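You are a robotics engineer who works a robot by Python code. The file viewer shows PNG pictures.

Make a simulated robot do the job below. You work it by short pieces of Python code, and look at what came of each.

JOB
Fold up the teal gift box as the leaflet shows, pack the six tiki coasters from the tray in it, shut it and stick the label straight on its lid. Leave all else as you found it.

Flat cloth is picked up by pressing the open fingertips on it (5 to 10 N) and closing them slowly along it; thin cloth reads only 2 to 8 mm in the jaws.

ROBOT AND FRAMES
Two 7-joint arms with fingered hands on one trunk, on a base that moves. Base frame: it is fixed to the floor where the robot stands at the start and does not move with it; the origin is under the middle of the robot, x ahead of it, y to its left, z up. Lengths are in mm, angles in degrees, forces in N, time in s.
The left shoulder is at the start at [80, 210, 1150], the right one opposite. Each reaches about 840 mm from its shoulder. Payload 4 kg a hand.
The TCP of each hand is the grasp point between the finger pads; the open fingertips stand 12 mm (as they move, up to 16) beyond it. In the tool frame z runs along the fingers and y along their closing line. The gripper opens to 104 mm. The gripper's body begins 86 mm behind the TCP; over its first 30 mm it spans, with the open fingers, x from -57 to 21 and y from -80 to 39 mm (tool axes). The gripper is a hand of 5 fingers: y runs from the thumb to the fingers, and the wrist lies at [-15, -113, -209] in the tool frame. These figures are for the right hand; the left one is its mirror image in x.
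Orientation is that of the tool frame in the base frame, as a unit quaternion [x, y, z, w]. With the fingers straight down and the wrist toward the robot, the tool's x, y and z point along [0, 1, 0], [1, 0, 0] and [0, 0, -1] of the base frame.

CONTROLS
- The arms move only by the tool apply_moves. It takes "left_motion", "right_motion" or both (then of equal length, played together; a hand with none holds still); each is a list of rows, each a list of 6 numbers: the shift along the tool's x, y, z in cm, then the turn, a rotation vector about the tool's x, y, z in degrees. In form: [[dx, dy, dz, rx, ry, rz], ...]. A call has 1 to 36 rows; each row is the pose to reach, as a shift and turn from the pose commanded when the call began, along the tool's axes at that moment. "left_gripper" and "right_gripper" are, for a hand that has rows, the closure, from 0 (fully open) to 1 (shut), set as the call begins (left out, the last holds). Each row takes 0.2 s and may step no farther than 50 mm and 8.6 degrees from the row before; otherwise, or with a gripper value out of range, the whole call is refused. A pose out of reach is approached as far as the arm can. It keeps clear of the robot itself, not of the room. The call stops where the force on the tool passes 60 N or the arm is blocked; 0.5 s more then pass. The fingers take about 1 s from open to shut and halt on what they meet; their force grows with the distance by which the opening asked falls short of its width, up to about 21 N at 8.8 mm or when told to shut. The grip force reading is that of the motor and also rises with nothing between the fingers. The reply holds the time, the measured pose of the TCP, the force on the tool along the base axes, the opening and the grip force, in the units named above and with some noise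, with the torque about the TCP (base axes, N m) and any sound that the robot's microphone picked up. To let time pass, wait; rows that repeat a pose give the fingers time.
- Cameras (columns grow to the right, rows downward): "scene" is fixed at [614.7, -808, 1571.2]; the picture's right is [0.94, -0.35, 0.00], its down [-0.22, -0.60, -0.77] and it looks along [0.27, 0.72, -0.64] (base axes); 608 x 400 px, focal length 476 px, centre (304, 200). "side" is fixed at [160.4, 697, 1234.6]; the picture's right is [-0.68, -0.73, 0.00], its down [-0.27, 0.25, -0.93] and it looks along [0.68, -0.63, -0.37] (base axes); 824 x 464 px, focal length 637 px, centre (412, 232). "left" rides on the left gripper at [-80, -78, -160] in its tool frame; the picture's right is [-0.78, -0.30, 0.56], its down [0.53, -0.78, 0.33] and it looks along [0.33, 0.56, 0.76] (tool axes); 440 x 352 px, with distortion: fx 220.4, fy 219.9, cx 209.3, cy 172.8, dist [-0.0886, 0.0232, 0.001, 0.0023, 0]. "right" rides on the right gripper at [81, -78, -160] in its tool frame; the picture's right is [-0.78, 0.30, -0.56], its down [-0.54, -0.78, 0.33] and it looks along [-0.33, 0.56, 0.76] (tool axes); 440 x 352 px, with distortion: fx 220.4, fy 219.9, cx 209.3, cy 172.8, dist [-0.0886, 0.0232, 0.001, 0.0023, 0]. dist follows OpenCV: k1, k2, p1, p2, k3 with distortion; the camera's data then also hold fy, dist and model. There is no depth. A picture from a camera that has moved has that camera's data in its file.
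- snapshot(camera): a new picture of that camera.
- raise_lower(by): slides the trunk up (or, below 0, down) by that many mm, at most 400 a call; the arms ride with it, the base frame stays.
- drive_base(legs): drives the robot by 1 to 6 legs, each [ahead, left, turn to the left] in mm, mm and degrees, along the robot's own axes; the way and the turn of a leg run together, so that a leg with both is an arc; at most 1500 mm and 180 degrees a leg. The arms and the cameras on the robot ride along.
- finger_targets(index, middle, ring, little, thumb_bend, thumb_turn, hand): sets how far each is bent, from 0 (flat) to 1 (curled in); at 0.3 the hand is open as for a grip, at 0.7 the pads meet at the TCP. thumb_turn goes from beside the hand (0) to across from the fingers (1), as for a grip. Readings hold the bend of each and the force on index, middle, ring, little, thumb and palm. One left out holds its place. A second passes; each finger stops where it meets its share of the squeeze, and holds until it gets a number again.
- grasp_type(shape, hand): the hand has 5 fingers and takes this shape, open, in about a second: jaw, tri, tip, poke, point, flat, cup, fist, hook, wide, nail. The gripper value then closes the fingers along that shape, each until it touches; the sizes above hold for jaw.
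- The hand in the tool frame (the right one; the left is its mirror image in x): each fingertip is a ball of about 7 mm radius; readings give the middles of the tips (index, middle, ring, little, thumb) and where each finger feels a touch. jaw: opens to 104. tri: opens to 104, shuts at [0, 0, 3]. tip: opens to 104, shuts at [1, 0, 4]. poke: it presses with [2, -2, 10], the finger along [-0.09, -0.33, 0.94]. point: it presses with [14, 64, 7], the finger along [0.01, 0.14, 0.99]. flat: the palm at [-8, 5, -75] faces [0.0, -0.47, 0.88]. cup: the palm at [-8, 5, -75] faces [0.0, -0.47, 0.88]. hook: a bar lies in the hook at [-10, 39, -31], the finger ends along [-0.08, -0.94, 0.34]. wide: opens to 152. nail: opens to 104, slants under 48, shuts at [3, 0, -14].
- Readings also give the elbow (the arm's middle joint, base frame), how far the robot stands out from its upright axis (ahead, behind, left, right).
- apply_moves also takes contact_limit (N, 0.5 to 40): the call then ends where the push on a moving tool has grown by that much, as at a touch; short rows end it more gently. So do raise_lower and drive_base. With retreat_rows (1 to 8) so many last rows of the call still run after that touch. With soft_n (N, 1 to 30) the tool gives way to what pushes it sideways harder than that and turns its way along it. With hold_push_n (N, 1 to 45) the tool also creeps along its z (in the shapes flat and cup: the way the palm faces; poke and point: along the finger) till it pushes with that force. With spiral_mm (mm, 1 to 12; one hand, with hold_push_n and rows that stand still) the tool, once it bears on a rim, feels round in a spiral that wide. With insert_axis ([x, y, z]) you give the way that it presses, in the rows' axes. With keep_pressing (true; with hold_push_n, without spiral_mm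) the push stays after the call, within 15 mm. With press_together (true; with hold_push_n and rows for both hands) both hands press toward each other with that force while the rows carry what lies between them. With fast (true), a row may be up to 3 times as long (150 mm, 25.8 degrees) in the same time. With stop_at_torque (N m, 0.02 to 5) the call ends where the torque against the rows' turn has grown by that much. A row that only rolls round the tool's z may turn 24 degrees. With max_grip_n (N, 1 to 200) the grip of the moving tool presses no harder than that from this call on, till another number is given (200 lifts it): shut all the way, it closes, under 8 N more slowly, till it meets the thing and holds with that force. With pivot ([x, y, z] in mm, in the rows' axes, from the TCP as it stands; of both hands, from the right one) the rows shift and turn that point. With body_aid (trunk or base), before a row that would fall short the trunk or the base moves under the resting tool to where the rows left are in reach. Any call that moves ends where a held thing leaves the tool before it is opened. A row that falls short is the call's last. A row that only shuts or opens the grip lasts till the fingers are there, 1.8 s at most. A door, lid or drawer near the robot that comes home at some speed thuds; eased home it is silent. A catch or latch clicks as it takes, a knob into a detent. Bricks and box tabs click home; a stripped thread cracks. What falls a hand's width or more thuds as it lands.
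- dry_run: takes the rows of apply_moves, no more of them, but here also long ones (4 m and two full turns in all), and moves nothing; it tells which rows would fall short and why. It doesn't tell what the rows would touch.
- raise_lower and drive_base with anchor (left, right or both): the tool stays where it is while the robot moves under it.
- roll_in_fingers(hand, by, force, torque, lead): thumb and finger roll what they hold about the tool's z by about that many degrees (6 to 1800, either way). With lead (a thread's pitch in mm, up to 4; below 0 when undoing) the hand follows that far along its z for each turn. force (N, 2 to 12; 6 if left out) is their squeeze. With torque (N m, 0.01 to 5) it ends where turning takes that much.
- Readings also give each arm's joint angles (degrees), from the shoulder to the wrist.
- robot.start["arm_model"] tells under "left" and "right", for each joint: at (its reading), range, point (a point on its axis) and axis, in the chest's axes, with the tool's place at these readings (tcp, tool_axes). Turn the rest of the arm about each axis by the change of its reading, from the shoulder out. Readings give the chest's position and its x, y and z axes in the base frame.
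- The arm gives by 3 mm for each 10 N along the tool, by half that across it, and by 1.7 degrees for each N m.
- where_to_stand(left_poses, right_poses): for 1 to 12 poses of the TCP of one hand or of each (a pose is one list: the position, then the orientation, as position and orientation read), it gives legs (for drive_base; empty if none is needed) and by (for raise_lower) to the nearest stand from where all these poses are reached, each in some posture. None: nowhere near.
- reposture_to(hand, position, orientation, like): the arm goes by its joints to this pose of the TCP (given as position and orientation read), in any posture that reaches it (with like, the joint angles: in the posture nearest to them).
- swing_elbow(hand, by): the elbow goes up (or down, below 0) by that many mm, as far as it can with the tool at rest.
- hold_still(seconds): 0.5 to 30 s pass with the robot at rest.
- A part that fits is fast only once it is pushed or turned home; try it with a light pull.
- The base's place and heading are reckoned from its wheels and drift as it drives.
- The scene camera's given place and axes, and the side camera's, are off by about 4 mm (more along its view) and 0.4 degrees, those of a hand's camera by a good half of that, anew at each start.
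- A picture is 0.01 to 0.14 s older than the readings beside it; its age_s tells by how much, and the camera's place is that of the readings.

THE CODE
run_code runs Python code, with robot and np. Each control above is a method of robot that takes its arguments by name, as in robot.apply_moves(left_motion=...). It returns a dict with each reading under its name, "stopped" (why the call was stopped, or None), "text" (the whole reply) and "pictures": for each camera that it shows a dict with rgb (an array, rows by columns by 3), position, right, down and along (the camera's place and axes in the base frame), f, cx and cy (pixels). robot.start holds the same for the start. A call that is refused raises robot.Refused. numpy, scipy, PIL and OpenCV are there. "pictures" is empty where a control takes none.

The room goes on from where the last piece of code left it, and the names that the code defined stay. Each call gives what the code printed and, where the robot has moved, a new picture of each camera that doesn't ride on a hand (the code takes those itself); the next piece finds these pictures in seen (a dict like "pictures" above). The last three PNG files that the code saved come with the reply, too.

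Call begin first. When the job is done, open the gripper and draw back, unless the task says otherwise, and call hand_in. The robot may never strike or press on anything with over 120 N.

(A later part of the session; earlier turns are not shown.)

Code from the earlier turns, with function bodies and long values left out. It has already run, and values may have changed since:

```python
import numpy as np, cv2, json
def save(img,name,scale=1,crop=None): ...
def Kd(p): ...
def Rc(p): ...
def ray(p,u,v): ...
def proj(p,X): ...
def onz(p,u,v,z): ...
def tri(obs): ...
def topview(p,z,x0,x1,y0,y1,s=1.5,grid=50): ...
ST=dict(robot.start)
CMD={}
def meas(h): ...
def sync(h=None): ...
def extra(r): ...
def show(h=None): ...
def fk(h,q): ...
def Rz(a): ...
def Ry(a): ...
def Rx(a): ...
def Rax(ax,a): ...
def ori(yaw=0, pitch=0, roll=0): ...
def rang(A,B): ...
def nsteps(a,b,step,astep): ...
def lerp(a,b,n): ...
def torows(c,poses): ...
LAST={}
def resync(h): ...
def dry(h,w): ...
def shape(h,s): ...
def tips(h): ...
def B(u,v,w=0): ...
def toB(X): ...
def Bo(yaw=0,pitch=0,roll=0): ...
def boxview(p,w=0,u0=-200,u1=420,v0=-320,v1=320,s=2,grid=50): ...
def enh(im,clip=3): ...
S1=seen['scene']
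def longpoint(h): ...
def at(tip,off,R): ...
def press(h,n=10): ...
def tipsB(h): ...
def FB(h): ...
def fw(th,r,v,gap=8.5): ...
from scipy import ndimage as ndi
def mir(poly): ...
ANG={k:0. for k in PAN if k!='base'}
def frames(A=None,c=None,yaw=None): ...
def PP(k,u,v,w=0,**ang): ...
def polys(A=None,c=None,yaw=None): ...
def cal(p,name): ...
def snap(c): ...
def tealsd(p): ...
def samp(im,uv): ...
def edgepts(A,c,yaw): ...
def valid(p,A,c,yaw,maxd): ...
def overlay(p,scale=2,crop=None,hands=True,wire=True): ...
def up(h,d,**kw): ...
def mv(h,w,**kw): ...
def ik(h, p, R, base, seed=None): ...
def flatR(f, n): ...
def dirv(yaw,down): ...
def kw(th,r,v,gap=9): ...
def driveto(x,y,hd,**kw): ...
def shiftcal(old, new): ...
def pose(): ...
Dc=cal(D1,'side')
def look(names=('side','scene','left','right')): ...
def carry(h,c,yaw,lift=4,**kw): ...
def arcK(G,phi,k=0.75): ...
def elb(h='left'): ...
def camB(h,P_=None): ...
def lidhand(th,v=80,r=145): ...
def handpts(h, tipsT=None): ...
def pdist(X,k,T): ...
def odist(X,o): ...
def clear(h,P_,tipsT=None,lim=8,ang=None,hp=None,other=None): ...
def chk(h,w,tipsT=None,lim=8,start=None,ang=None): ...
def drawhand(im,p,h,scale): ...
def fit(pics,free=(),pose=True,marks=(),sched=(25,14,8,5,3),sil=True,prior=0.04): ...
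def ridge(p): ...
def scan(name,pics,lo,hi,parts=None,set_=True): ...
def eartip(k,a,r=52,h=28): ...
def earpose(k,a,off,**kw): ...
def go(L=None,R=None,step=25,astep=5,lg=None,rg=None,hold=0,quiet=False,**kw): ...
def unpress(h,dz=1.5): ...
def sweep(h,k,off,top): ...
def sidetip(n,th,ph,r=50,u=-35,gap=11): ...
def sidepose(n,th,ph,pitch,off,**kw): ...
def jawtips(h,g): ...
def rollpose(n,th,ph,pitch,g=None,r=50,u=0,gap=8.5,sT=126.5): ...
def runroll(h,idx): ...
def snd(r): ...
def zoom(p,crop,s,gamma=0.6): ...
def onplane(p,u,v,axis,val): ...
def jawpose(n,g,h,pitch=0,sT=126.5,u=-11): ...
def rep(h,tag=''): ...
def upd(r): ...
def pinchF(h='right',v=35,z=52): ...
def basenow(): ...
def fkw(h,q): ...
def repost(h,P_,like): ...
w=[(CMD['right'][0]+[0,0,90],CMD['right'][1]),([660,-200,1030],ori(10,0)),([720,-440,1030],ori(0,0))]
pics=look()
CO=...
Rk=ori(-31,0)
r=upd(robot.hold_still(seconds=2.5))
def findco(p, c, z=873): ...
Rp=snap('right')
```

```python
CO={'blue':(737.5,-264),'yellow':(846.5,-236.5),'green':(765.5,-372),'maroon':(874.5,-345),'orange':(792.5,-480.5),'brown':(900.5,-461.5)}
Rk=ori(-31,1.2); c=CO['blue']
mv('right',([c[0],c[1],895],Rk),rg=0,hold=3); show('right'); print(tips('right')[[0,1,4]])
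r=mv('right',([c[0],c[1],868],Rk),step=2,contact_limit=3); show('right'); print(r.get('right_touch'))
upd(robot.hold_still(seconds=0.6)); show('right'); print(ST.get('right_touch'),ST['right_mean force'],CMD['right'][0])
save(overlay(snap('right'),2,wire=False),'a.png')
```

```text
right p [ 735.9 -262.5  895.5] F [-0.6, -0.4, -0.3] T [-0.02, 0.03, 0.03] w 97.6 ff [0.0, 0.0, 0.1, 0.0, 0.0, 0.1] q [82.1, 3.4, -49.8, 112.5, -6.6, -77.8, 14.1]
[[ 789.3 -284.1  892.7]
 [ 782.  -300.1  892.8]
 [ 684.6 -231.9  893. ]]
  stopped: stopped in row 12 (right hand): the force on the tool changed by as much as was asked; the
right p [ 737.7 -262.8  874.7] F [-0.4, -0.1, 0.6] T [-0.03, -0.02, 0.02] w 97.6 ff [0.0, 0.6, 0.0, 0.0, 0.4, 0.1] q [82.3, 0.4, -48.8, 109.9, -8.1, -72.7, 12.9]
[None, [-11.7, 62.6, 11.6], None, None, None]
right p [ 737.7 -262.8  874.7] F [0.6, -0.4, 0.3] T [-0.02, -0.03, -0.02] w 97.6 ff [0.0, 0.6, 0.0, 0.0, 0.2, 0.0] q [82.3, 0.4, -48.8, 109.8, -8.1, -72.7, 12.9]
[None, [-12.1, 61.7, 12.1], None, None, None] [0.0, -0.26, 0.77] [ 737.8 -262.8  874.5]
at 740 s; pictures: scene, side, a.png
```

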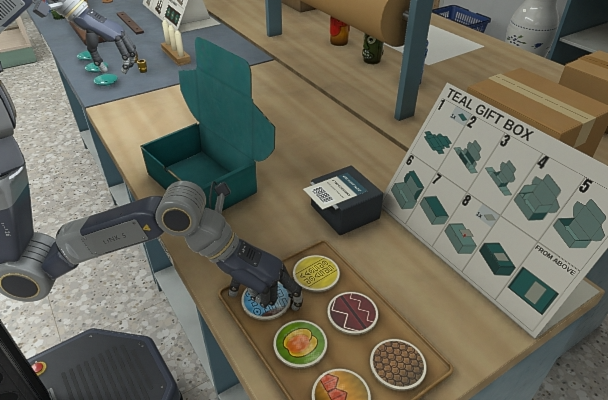

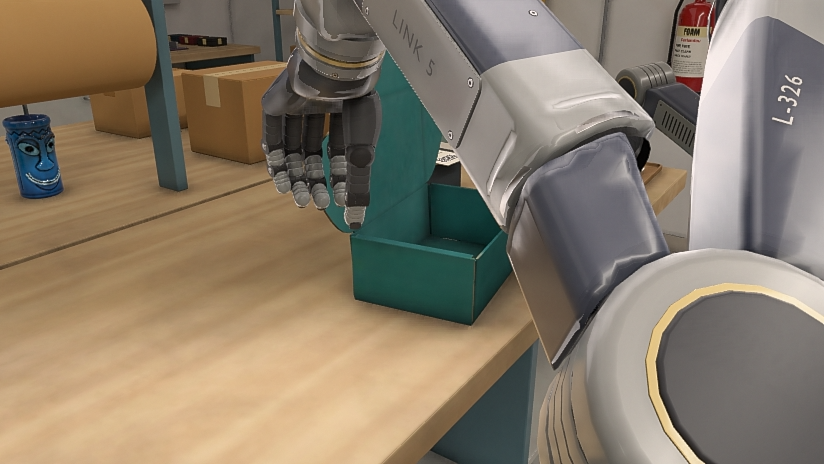

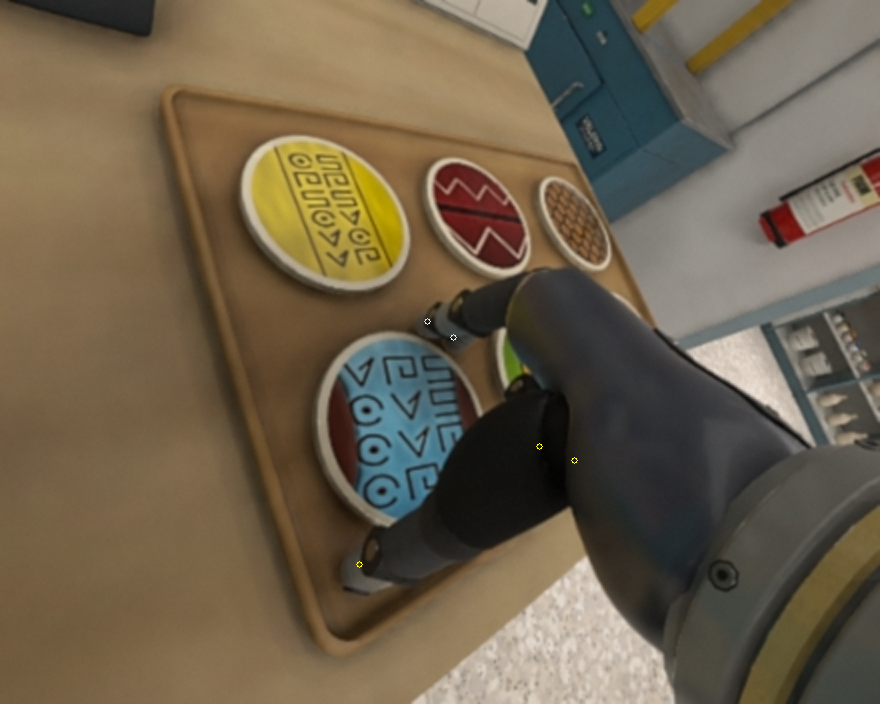

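```python
r=mv('right',(CMD['right'][0]+[0,0,0.6],CMD['right'][1]),rg=1.0,max_grip_n=8,hold=6); show('right'); print(r.get('right_touch'),r['right_fingertips'])
r=up('right',25,step=5,hold=4); show('right'); print(r.get('right_touch'),r.get('right_mean force'))
save(np.hstack([overlay(snap('right'),2,wire=False),zoom(snap('scene'),(210,230,330,336),6.64,1)[:704]]),'a.png')
```

```text
right p [ 736.4 -261.8  875.9] F [-0.5, 0.6, 1.3] T [0.0, 0.0, -0.02] w 86.8 ff [3.5, 4.1, 0.0, 0.0, 9.0, 0.1] q [82.2, 0.5, -48.8, 110.1, -8.0, -73.1, 12.8]
[[7.5, 44.2, 4.4], [-8.6, 45.2, 5.0], None, None, [0.1, -45.4, 4.0]] [[9.8, 50.1, 6.0], [-9.0, 49.9, 4.0], [-23.8, -6.5, -63.0], [-35.6, -6.7, -67.9], [-0.4, -48.4, 3.7]]
right p [ 738.1 -262.1  900.9] F [0.2, 0.4, -1.8] T [0.0, -0.04, 0.01] w 86.8 ff [3.1, 4.2, 0.0, 0.0, 7.6, 0.1] q [80.8, 4.1, -49.0, 113.0, -6.6, -78.6, 14.7]
[[6.5, 45.1, 5.1], [-8.3, 44.7, 5.2], None, None, [0.5, -43.3, 3.1]] [-0.19, -0.03, -0.96]
at 746 s; pictures: scene, side, a.png
```

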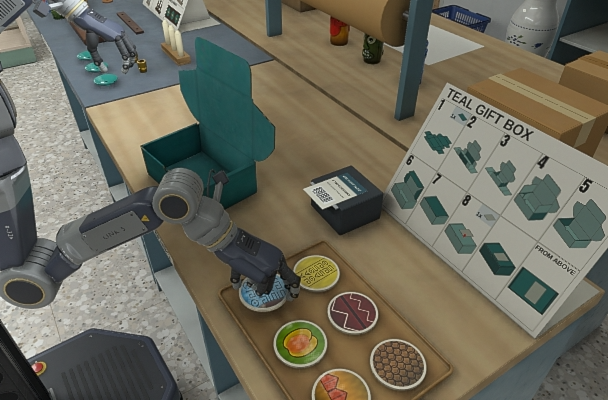

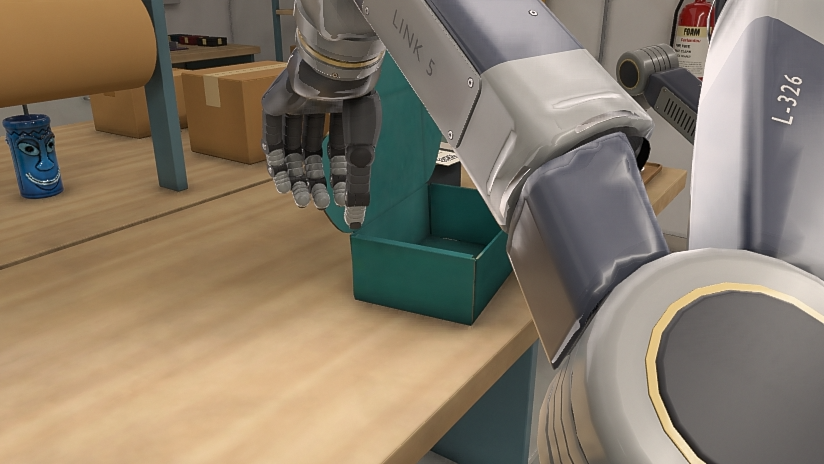

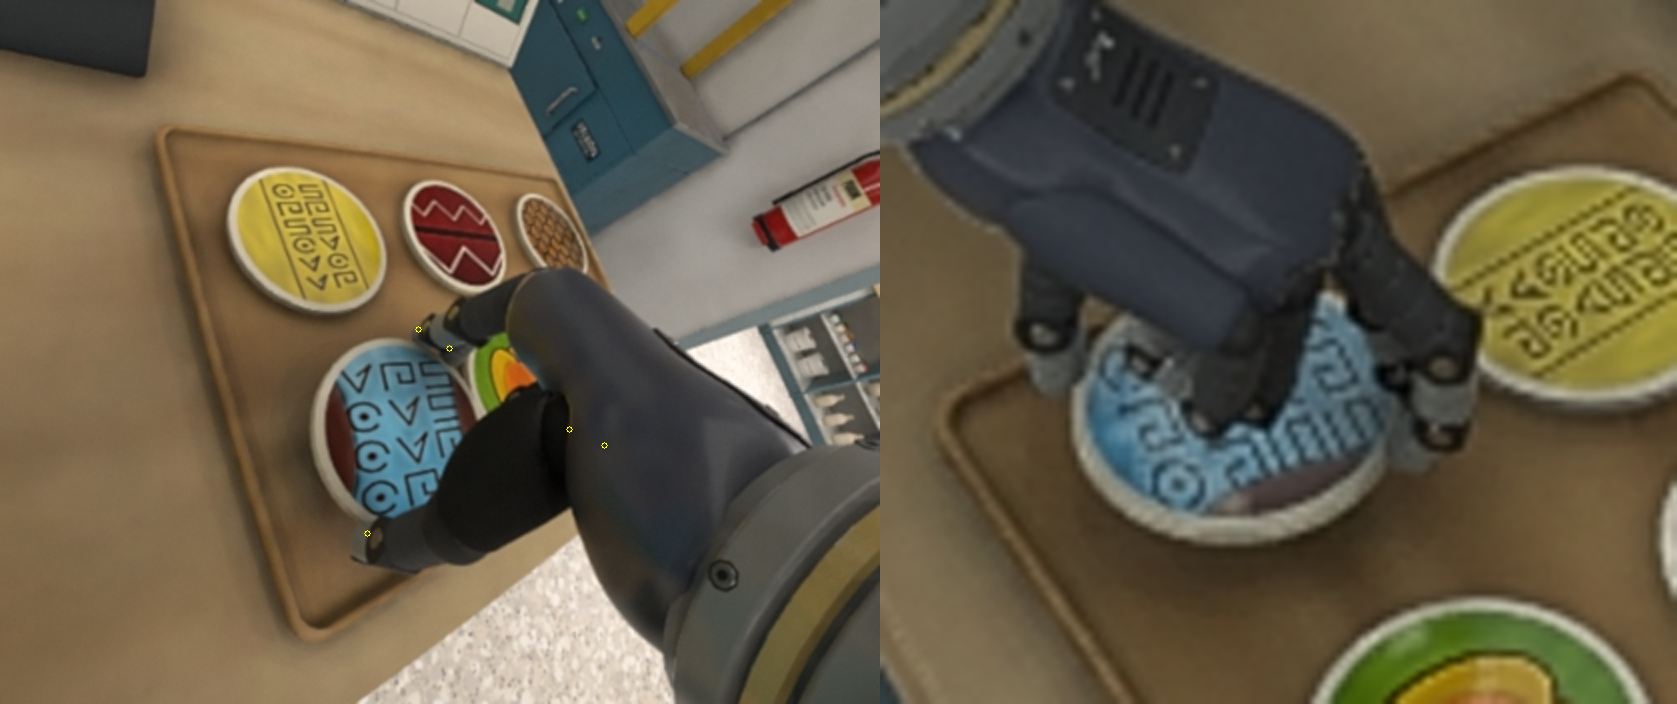

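```python
Rb_=Bo(68,1.2); PU,PV=6,0
def carrypath():
    p,R=CMD['right']
    return [([p[0],p[1],985],R),([670,-130,1010],ori(40,1.2)),(B(PU-12,PV-30,140),Rb_),(B(PU,PV,115),Rb_)]
w=carrypath(); chk('right',w+[(B(PU,PV,13),Rb_)],lim=12)
def place(n):
    r=mv('right',w,step=18,astep=5,hold=1)
    if r['stopped'] or ST['right_gripper_width']<80: print('LOST'); return False
    mv('right',(B(PU,PV,11+7.5*n+12),Rb_),step=12,hold=2); p=toB(meas('right')[0]); print('above',p,ST['right_gripper_width'],FB('right'))
    r=mv('right',(B(PU,PV,11+7*n-6),Rb_),step=1.5,contact_limit=2.5); print('down',toB(meas('right')[0]),ST['right_ft_force'],ST['right_gripper_width'])
    mv('right',CMD['right'],rg=0.0,hold=4); print('open',ST['right_gripper_width'],ST['right_finger forces'])
    mv('right',(B(PU,PV,115),Rb_),step=15); return True
```

```text
seg 4 {'base': (-2, 'index3'), 'table': (1, 'index3')}
at 746 s; pictures: scene, side
```

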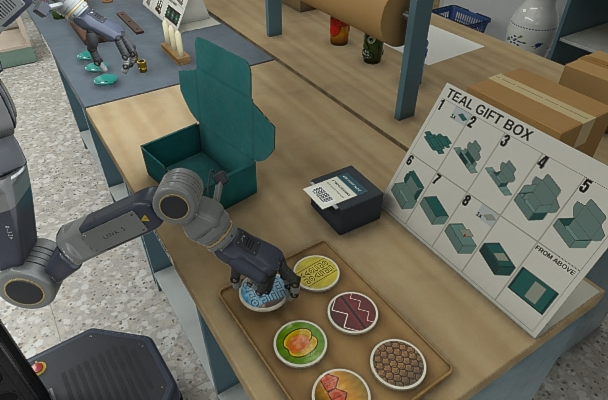

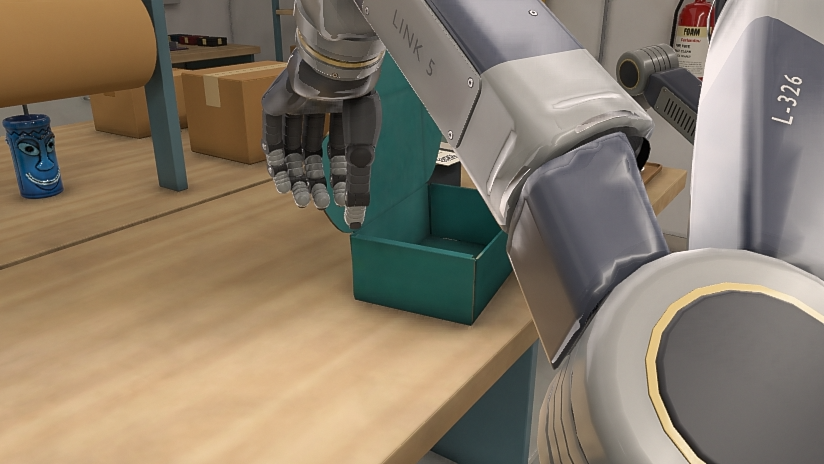

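```python
place(0); print(ST['right_joint angles'])
save(np.hstack([overlay(snap('left'),1.5),overlay(snap('right'),1.5)]),'a.png')
```

```text
stopped: stopped in row 27 (right hand): the held thing left the tool; the commanded pose is now th
LOST
[66.2, 28.1, -53.1, 122.5, 53.6, -102.1, -23.7]
at 752 s; pictures: scene, side, a.png
```

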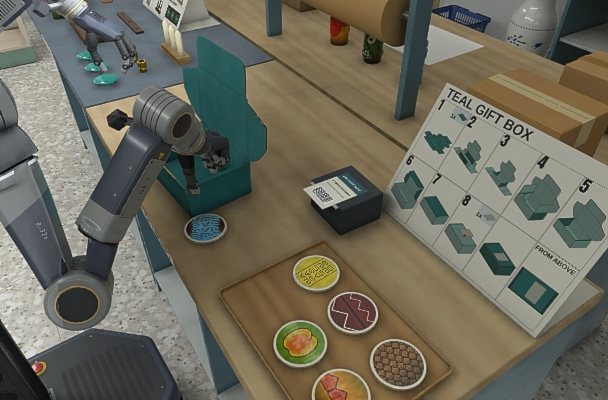

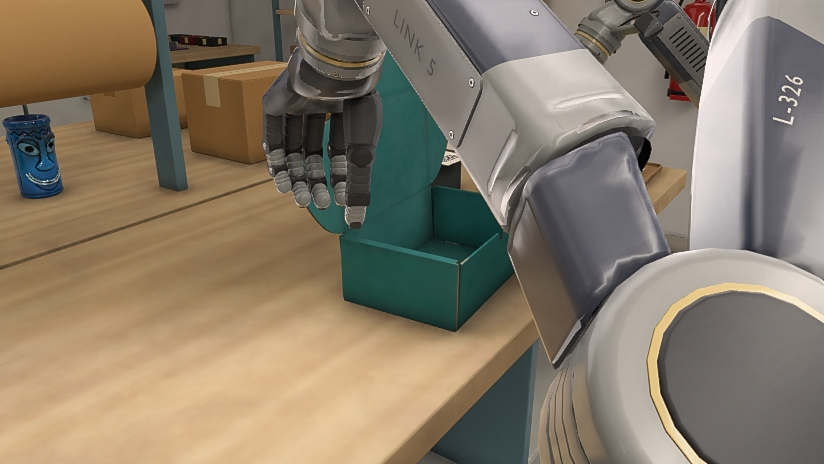

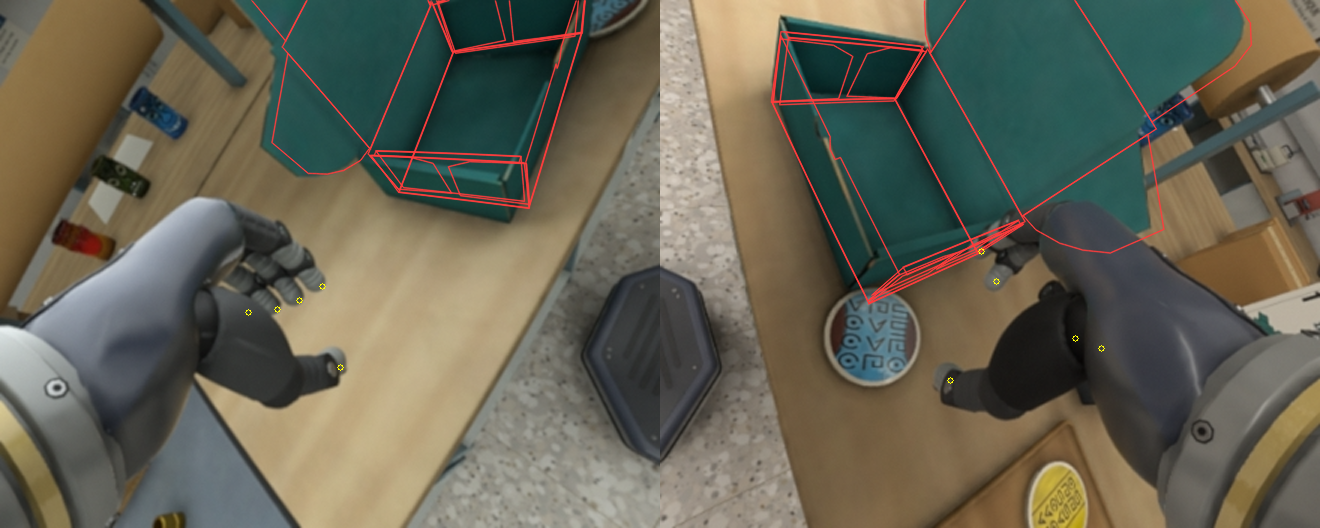

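```python
print(LAST['r']['text'][-200:] if False else '', ST['right_fingertips'],ST['right_bend'],toB(meas('right')[0]))
r=upd(robot.hold_still(seconds=0.6)); sync('right')
pics=look(); fit(pics,['K'],sched=(25,14,8,5,3))
c0=onz(pics[1],206,228,867); print(c0); print(findco(pics[1],c0,867),findco(pics[3],c0,867)); print(toB(c0))
save(np.hstack([topview(pics[3],867,c0[0]-80,c0[0]+80,c0[1]-80,c0[1]+80,4,0),zoom(pics[1],(170,195,250,275),8,1)]),'a.png')
```

```text
[[8.6, 50.6, 4.2], [-9.3, 37.6, 4.5], [-24.8, -7.2, -55.9], [-35.9, -8.1, -62.4], [-0.3, -34.4, 3.0]] [0.36, 0.47, 0.95, 0.96, 0.5, 1.0] [ -84.6 -166.4  145.4]
fit c [690.8 147.7 862. ] yaw 17.7 {'K': 86} n [121, 100, 129, 153] rms 1.20
[675.8 -36.  867. ]
(array([674.3, -32. ]), 51.6) (array([672.3, -33.5]), 47.0)
[ -70.2 -170.5    5. ]
at 754 s; pictures: scene, side, a.png
```

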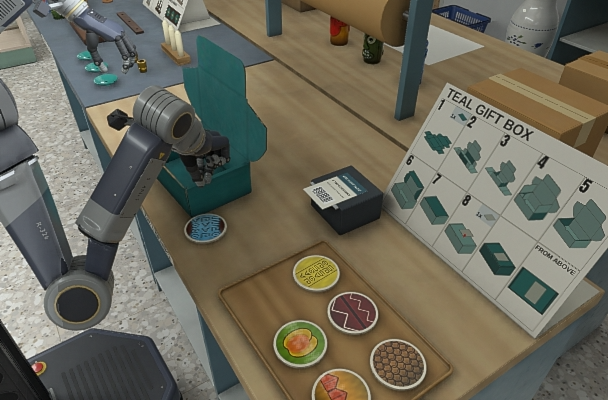

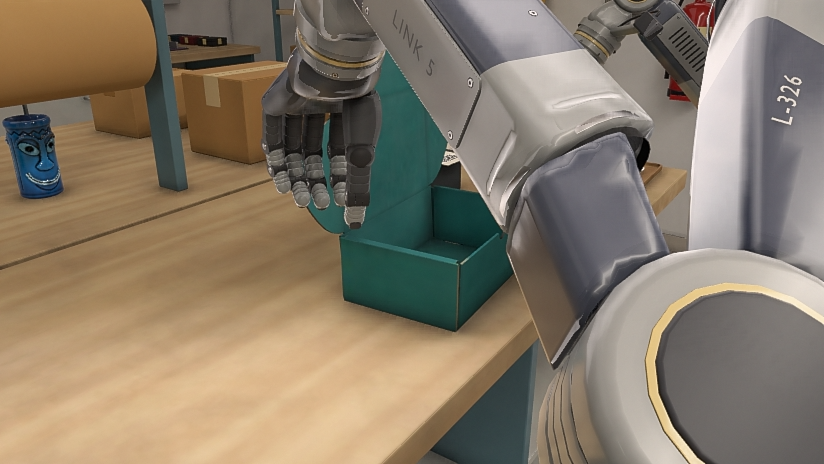

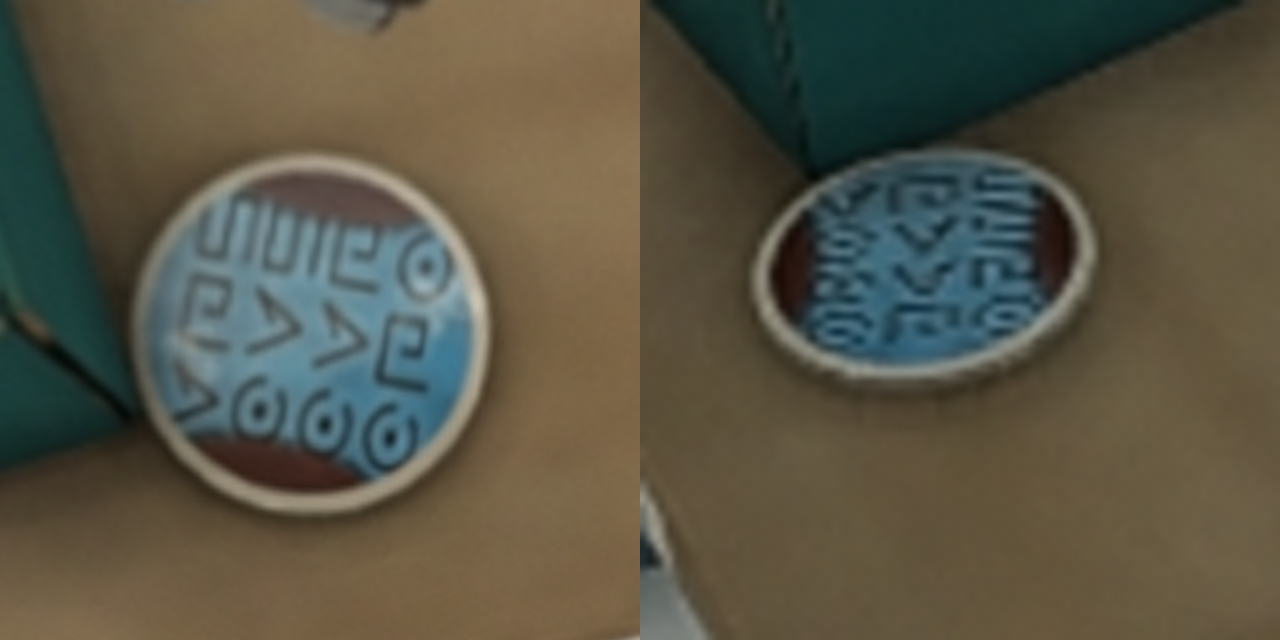

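```python
c=np.array([673.3,-32.8]); Rk=ori(12,1.2)
mv('right',CMD['right'],rg=0,hold=4)
w=[([665,-60,1000],Rk),([c[0],c[1],960],Rk),([c[0],c[1],890],Rk)]; chk('right',w+[([c[0],c[1],875],Rk)],lim=10)
mv('right',w,hold=2); print(meas('right')[0],ST['right_gripper_width'])
r=mv('right',([c[0],c[1],864],Rk),step=2,contact_limit=3); show('right')
r=mv('right',CMD['right'],hold=3,hold_push_n=4); show('right')
r=mv('right',CMD['right'],rg=1.0,max_grip_n=10,hold=6,hold_push_n=4); show('right'); print(r.get('right_touch'),r['right_fingertips'])
def gst(tag=''):
    t=ST.get('right_touch') or [None]*5
    print(tag,'z %.1f'%meas('right')[0][2],'w',ST['right_gripper_width'],'ff',[ST['right_finger forces'][i] for i in(0,1,2,4)],'touch',[t[i] for i in(0,1,2,4)],'Fz',ST.get('right_mean force',[0,0,None])[2])
up('right',9,step=2,hold=3); gst('lift'); a=snap('right')
for i in range(5):
    upd(robot.hold_still(seconds=3)); gst(i)
b=snap('right')
save(np.hstack([zoom(a,(130,130,290,300),5,1),zoom(b,(130,130,290,300),5,1)]),'a.png')
```

```text
seg 3 {'table': (3, 'middle3')}
[673.2 -31.  891.4] 103.8
  stopped: stopped in row 13 (right hand): the force on the tool changed by as much as was asked; the
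right p [674.1 -31.5 869.6] F [-0.2, 0.7, 1.1] T [0.03, -0.05, 0.0] w 97.3 ff [0.1, 0.9, 0.0, 0.0, 0.3, 0.1] q [58.7, -25.4, -47.2, 120.6, -8.5, -65.0, -15.9]
right p [673.7 -31.3 869.1] F [-0.4, -0.4, 3.6] T [-0.04, 0.12, -0.01] w 94.6 ff [0.1, 1.0, 0.0, 0.0, 2.7, 0.0] q [58.5, -25.6, -47.0, 120.6, -8.6, -64.6, -16.1]
right p [673.7 -31.3 871.1] F [-1.5, -0.3, 5.1] T [-0.02, 0.2, -0.03] w 82.7 ff [3.6, 4.6, 0.0, 0.0, 12.1, 0.0] q [58.7, -25.2, -47.4, 120.7, -8.6, -65.5, -15.7]
[[8.0, 43.0, 3.8], [-8.8, 44.8, 5.5], None, None, [0.5, -49.1, 5.0]] [[9.1, 47.5, 3.6], [-7.0, 49.1, 3.5], [-25.0, -6.8, -63.0], [-36.0, -8.9, -68.7], [-0.3, -51.2, 1.7]]
lift z 878.5 w 85.1 ff [4.4, 5.1, 0.1, 9.5] touch [[8.5, 43.9, 3.7], [-7.6, 45.5, 4.1], None, [-0.3, -45.3, 3.2]] Fz -0.87
0 z 878.4 w 85.2 ff [4.2, 5.1, 0.0, 9.5] touch [[7.3, 43.2, 3.8], [-7.8, 45.5, 4.1], None, [-0.3, -44.5, 2.9]] Fz -0.83
1 z 878.4 w 84.8 ff [4.6, 4.7, 0.1, 9.4] touch [[8.0, 42.8, 4.0], [-8.4, 43.6, 3.6], None, [-0.3, -45.9, 2.7]] Fz -0.95
2 z 878.4 w 84.0 ff [4.7, 4.7, 0.1, 9.2] touch [[6.7, 42.7, 3.6], [-7.2, 43.7, 5.2], None, [-1.3, -44.4, 3.0]] Fz -0.86
3 z 878.4 w 83.4 ff [4.8, 4.7, 0.1, 9.5] touch [[7.9, 43.5, 3.1], [-7.1, 44.0, 4.5], None, [0.3, -45.3, 2.1]] Fz -0.93
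4 z 878.4 w 83.4 ff [4.6, 4.7, 0.1, 9.5] touch [[9.0, 43.0, 4.4], [-7.6, 43.9, 5.0], None, [0.0, -44.9, 2.1]] Fz -0.95
at 783 s; pictures: scene, side, a.png
```

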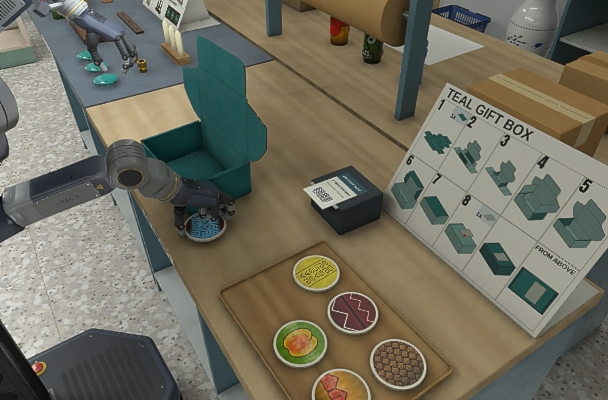

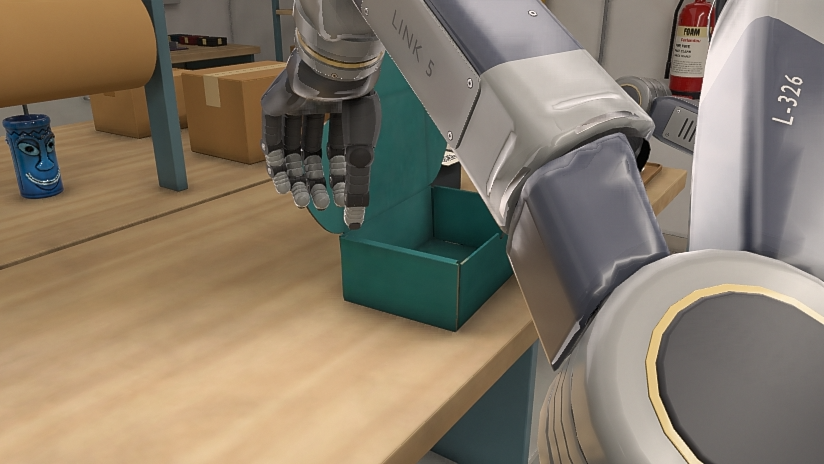

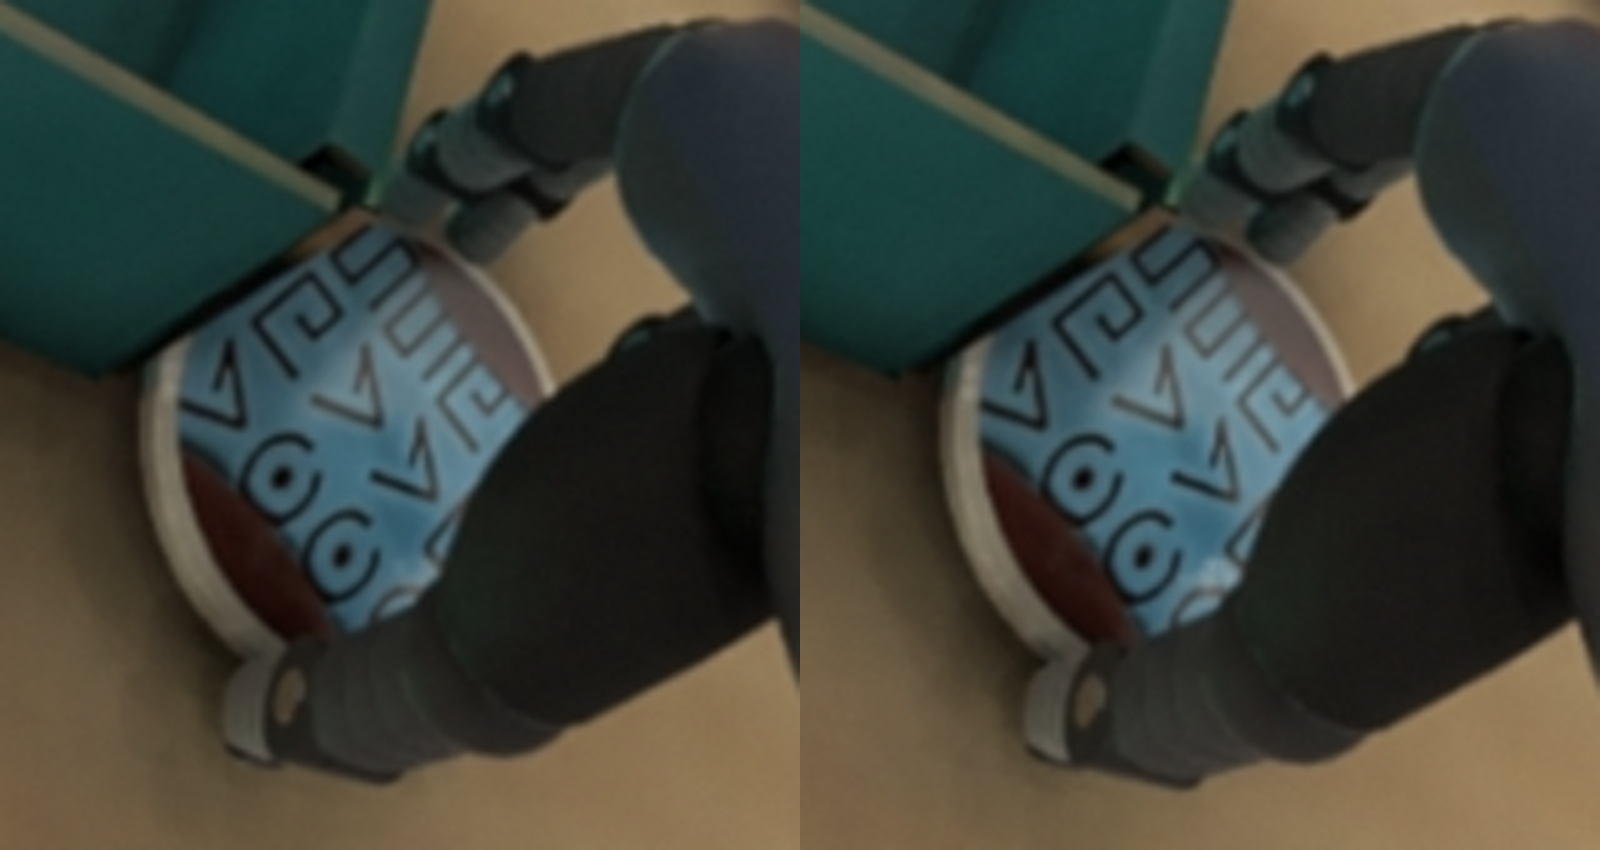

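```python
z=881
for w_,st in (([([672,-110,z],Rk)],18),([([672,-110,z],ori(60,1.2))],18),([([720,-90,z],ori(75,1.2)),([660,-100,z],ori(30,1.2))],25),([([660,-100,z+12],ori(30,1.2)),([660,-100,z],ori(30,1.2))]*2,12)):
    chk('right',w_,lim=3); r=mv('right',w_,step=st,astep=5,hold=3); gst(); print(ST['right_joint angles'])
    if r['stopped']: break
b=snap('right')
save(np.hstack([zoom(a,(130,130,290,300),5,1),zoom(b,(130,130,290,300),5,1)]),'a.png')
```

```text
z 879.6 w 83.4 ff [4.6, 4.6, 0.0, 9.5] touch [[7.7, 43.5, 4.3], [-7.7, 44.0, 5.2], None, [0.3, -44.7, 2.2]] Fz -1.14
[60.6, -21.3, -30.9, 124.4, 8.5, -72.3, -31.2]
 z 882.6 w 83.4 ff [4.7, 4.4, 0.0, 9.3] touch [[8.6, 42.3, 4.3], [-7.5, 43.5, 5.0], None, [1.1, -44.4, 2.0]] Fz -1.04
[58.0, 0.2, -22.8, 111.2, 38.4, -100.1, -68.9]
 z 881.2 w 83.3 ff [4.7, 4.4, 0.1, 9.5] touch [[7.4, 43.7, 4.5], [-8.0, 45.2, 5.7], None, [-0.6, -44.1, 2.5]] Fz -0.82
[58.5, -16.5, -25.7, 122.9, 21.5, -82.2, -48.0]
 z 880.8 w 83.6 ff [4.8, 4.0, 0.1, 9.3] touch [[7.2, 43.3, 4.5], [-7.7, 44.5, 6.4], None, [-1.3, -43.3, 2.3]] Fz -0.98
[57.9, -16.6, -25.0, 123.0, 21.7, -82.2, -48.1]
at 792 s; pictures: scene, side, a.png
```

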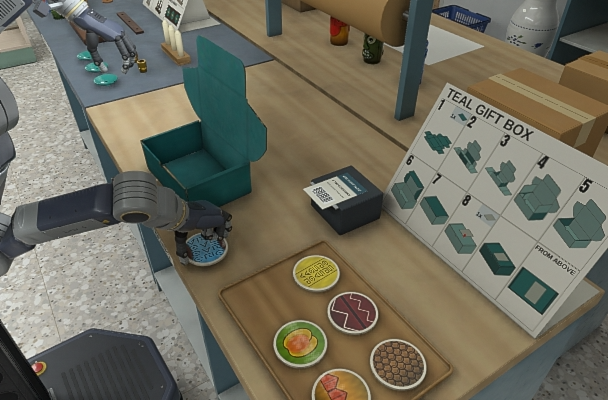

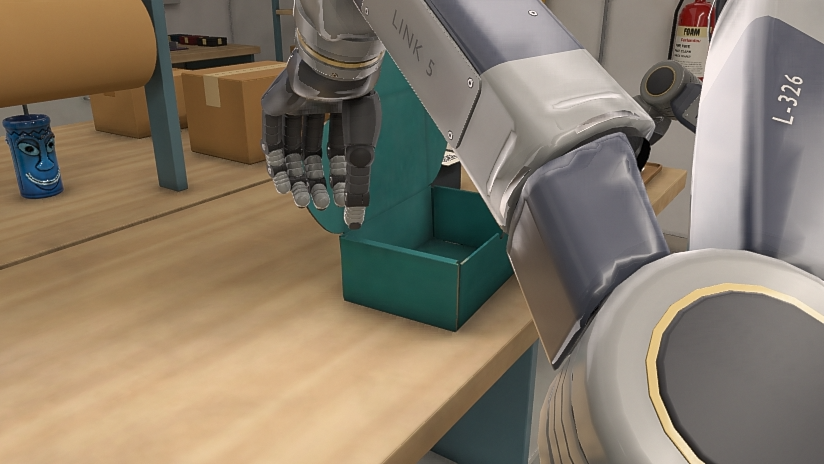

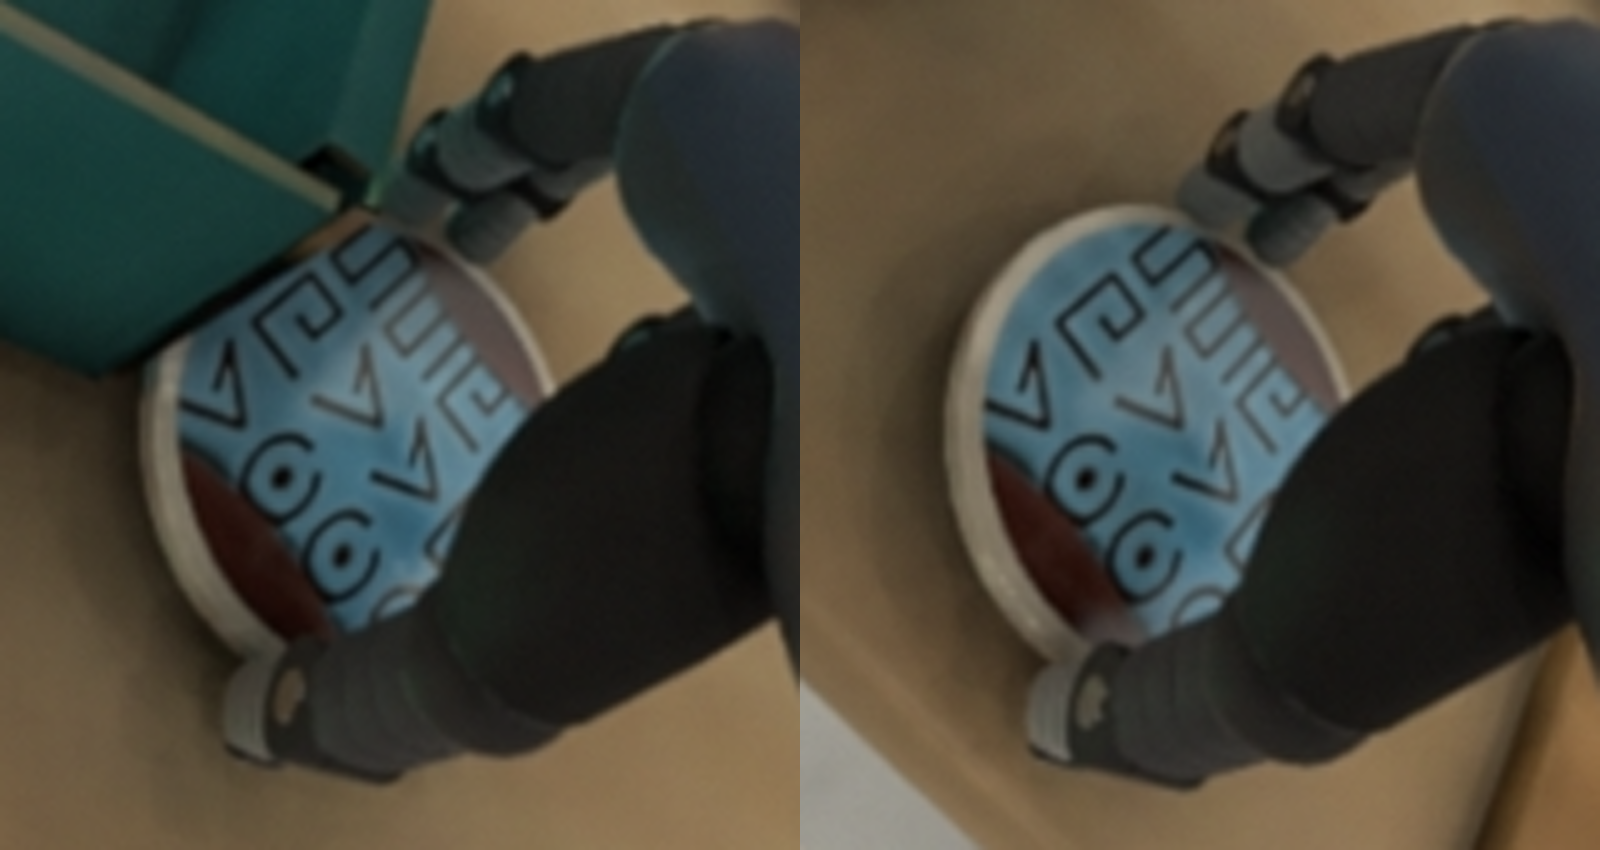

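```python
save(np.hstack([topview(Rp,871,630,930,-330,-140,3,25),topview(cal(S1,'scene'),871,630,930,-330,-140,3,25),topview(cal(S1,'scene'),871,700,1000,-560,-370,3,25)]),'a.png')
```

```text
at 792 s; pictures: a.png
```

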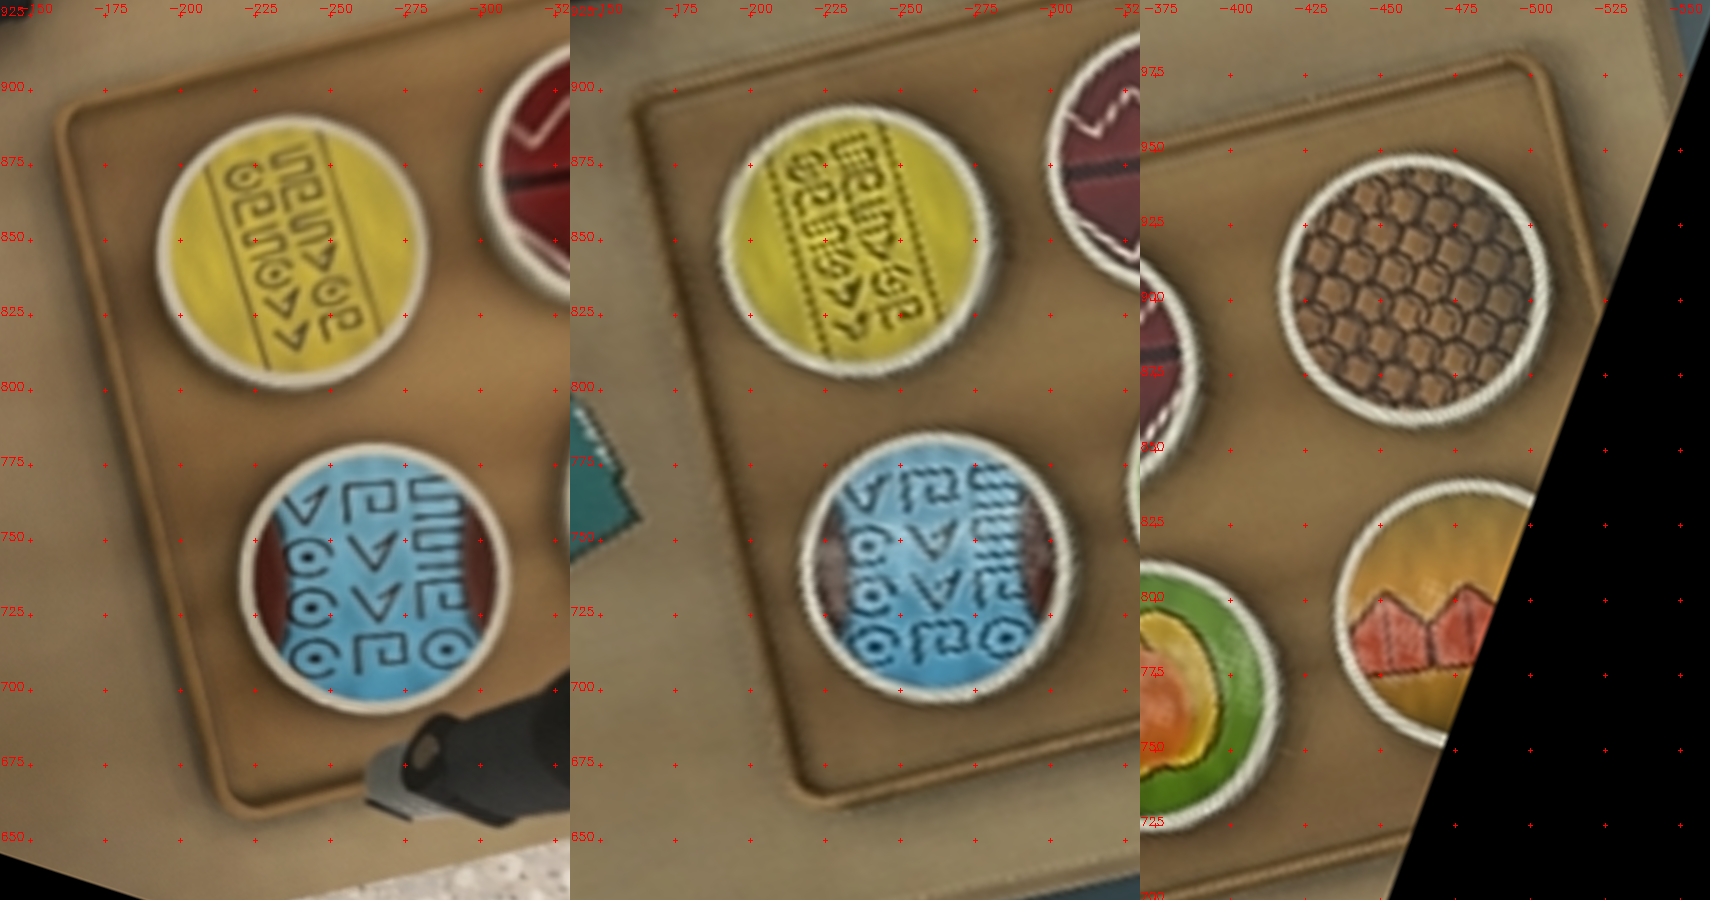

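```python
CORN=np.array([678,-228.5]); Rc63=ori(63,1.2)
def tocorner():
    p,R=CMD['right']
    r=mv('right',[([p[0],p[1],891],R),([CORN[0],CORN[1],891],Rc63)],step=10,astep=4,hold=2); gst('over')
    if r['stopped'] or ST['right_gripper_width']<80: print('LOST'); return False
    e=meas('right')[0]-CMD['right'][0]
    r=mv('right',([CORN[0],CORN[1],876],Rc63),step=1.2,contact_limit=2.5); z=meas('right')[0][2]; gst('down')
    mv('right',CMD['right'],rg=0,hold=5); print('open',ST['right_gripper_width'],ST['right_finger forces'],meas('right')[0])
    return z
def deeper(z,d=5):
    mv('right',([CORN[0],CORN[1],z-d],Rc63),step=2,hold=2); print('deep',meas('right')[0],ST['right_finger forces'])
    mv('right',CMD['right'],rg=1,max_grip_n=10,hold=8); gst('shut')
    up('right',15,step=3,hold=3); gst('lift')
z=tocorner(); a=snap('right'); a2=snap('scene')
if z: deeper(z)
b=snap('right')
save(np.hstack([zoom(a,(110,120,290,310),4,1),zoom(b,(110,120,290,310),4,1)]),'a.png')
```

```text
stopped: stopped in row 14 (right hand): the held thing left the tool; the commanded pose is now th
over z 892.2 w 51.3 ff [0.0, 0.0, 0.1, 0.0] touch [None, None, None, None] Fz None
LOST
at 796 s; pictures: scene, side, a.png
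```

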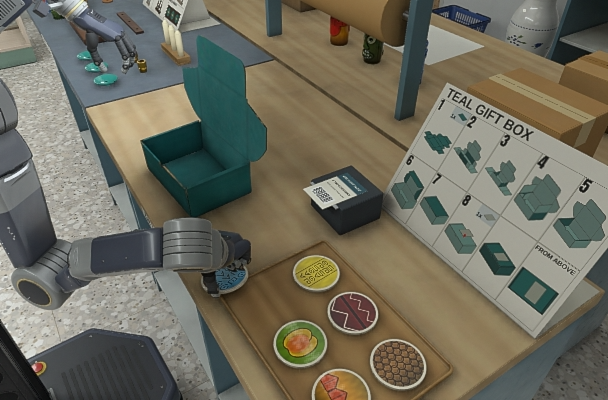

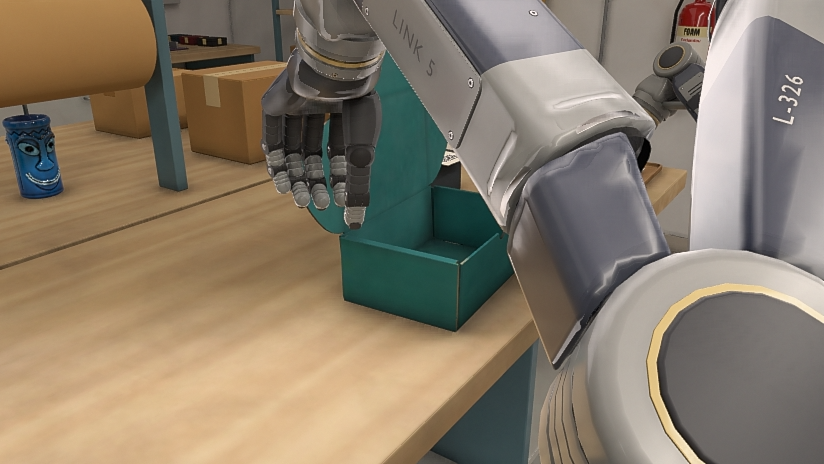

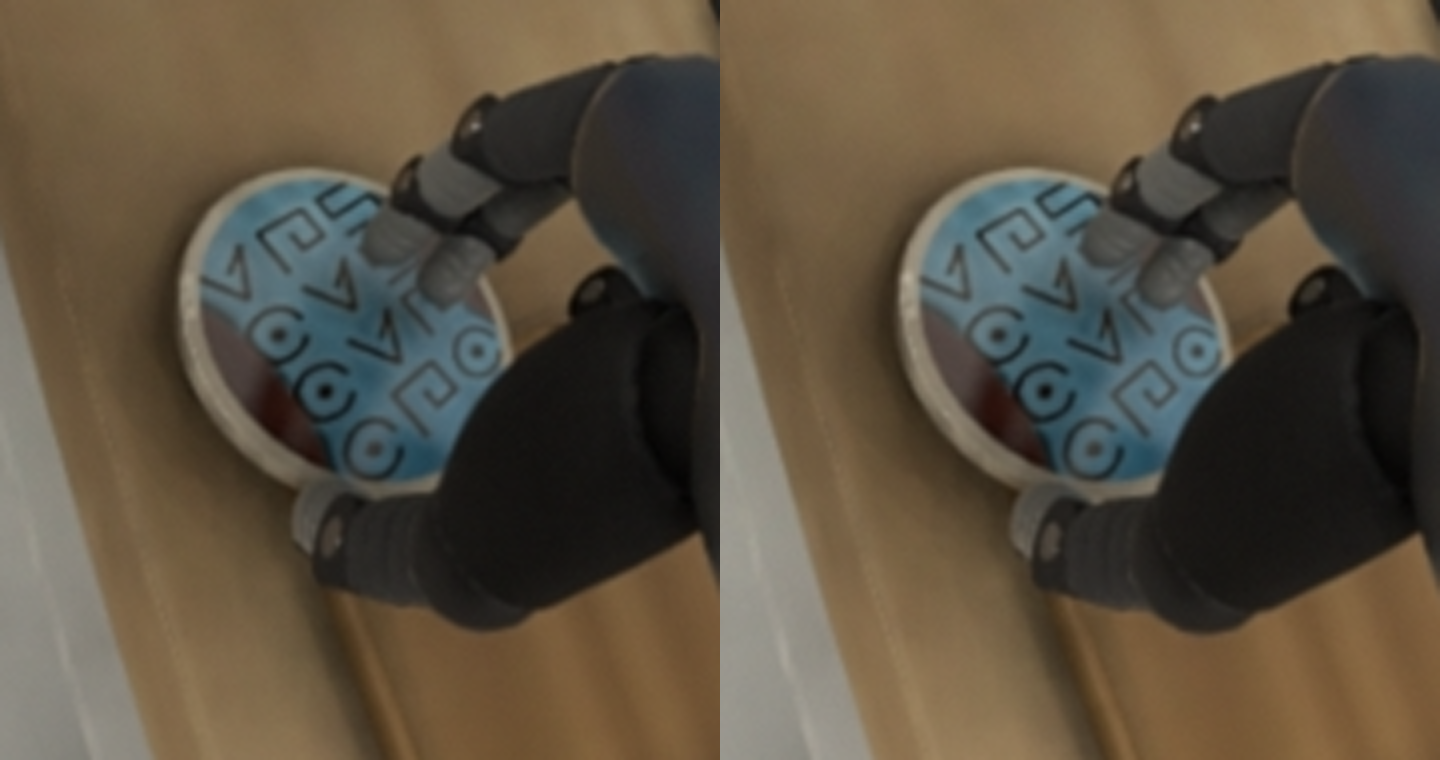

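```python
sync('right'); print(meas('right')[0],ST['right_fingertips'])
up('right',30); mv('right',([700,-260,960],ori(50,0)),rg=0,hold=3)
Rp=snap('right');S=snap('scene')
def rimpts(p,c,z):
    s=4;im=topview(p,z,c[0]-70,c[0]+70,c[1]-70,c[1]+70,s,0);return im
c=(668,-190)
save(np.hstack([topview(Rp,873,600,760,-290,-120,4,25),topview(S,873,600,760,-290,-120,4,25),zoom(S,(185,240,265,320),8,1)]),'a.png')
```

```text
[ 673.9 -207.1  892.2] [[9.2, 34.8, 4.8], [-8.0, 32.9, 3.9], [-24.7, -7.0, -56.0], [-36.2, -8.1, -61.3], [0.1, -31.0, 2.7]]
  stopped: stopped in row 2 (right hand): the held thing left the tool; the commanded pose is now the
at 800 s; pictures: scene, side, a.png
```

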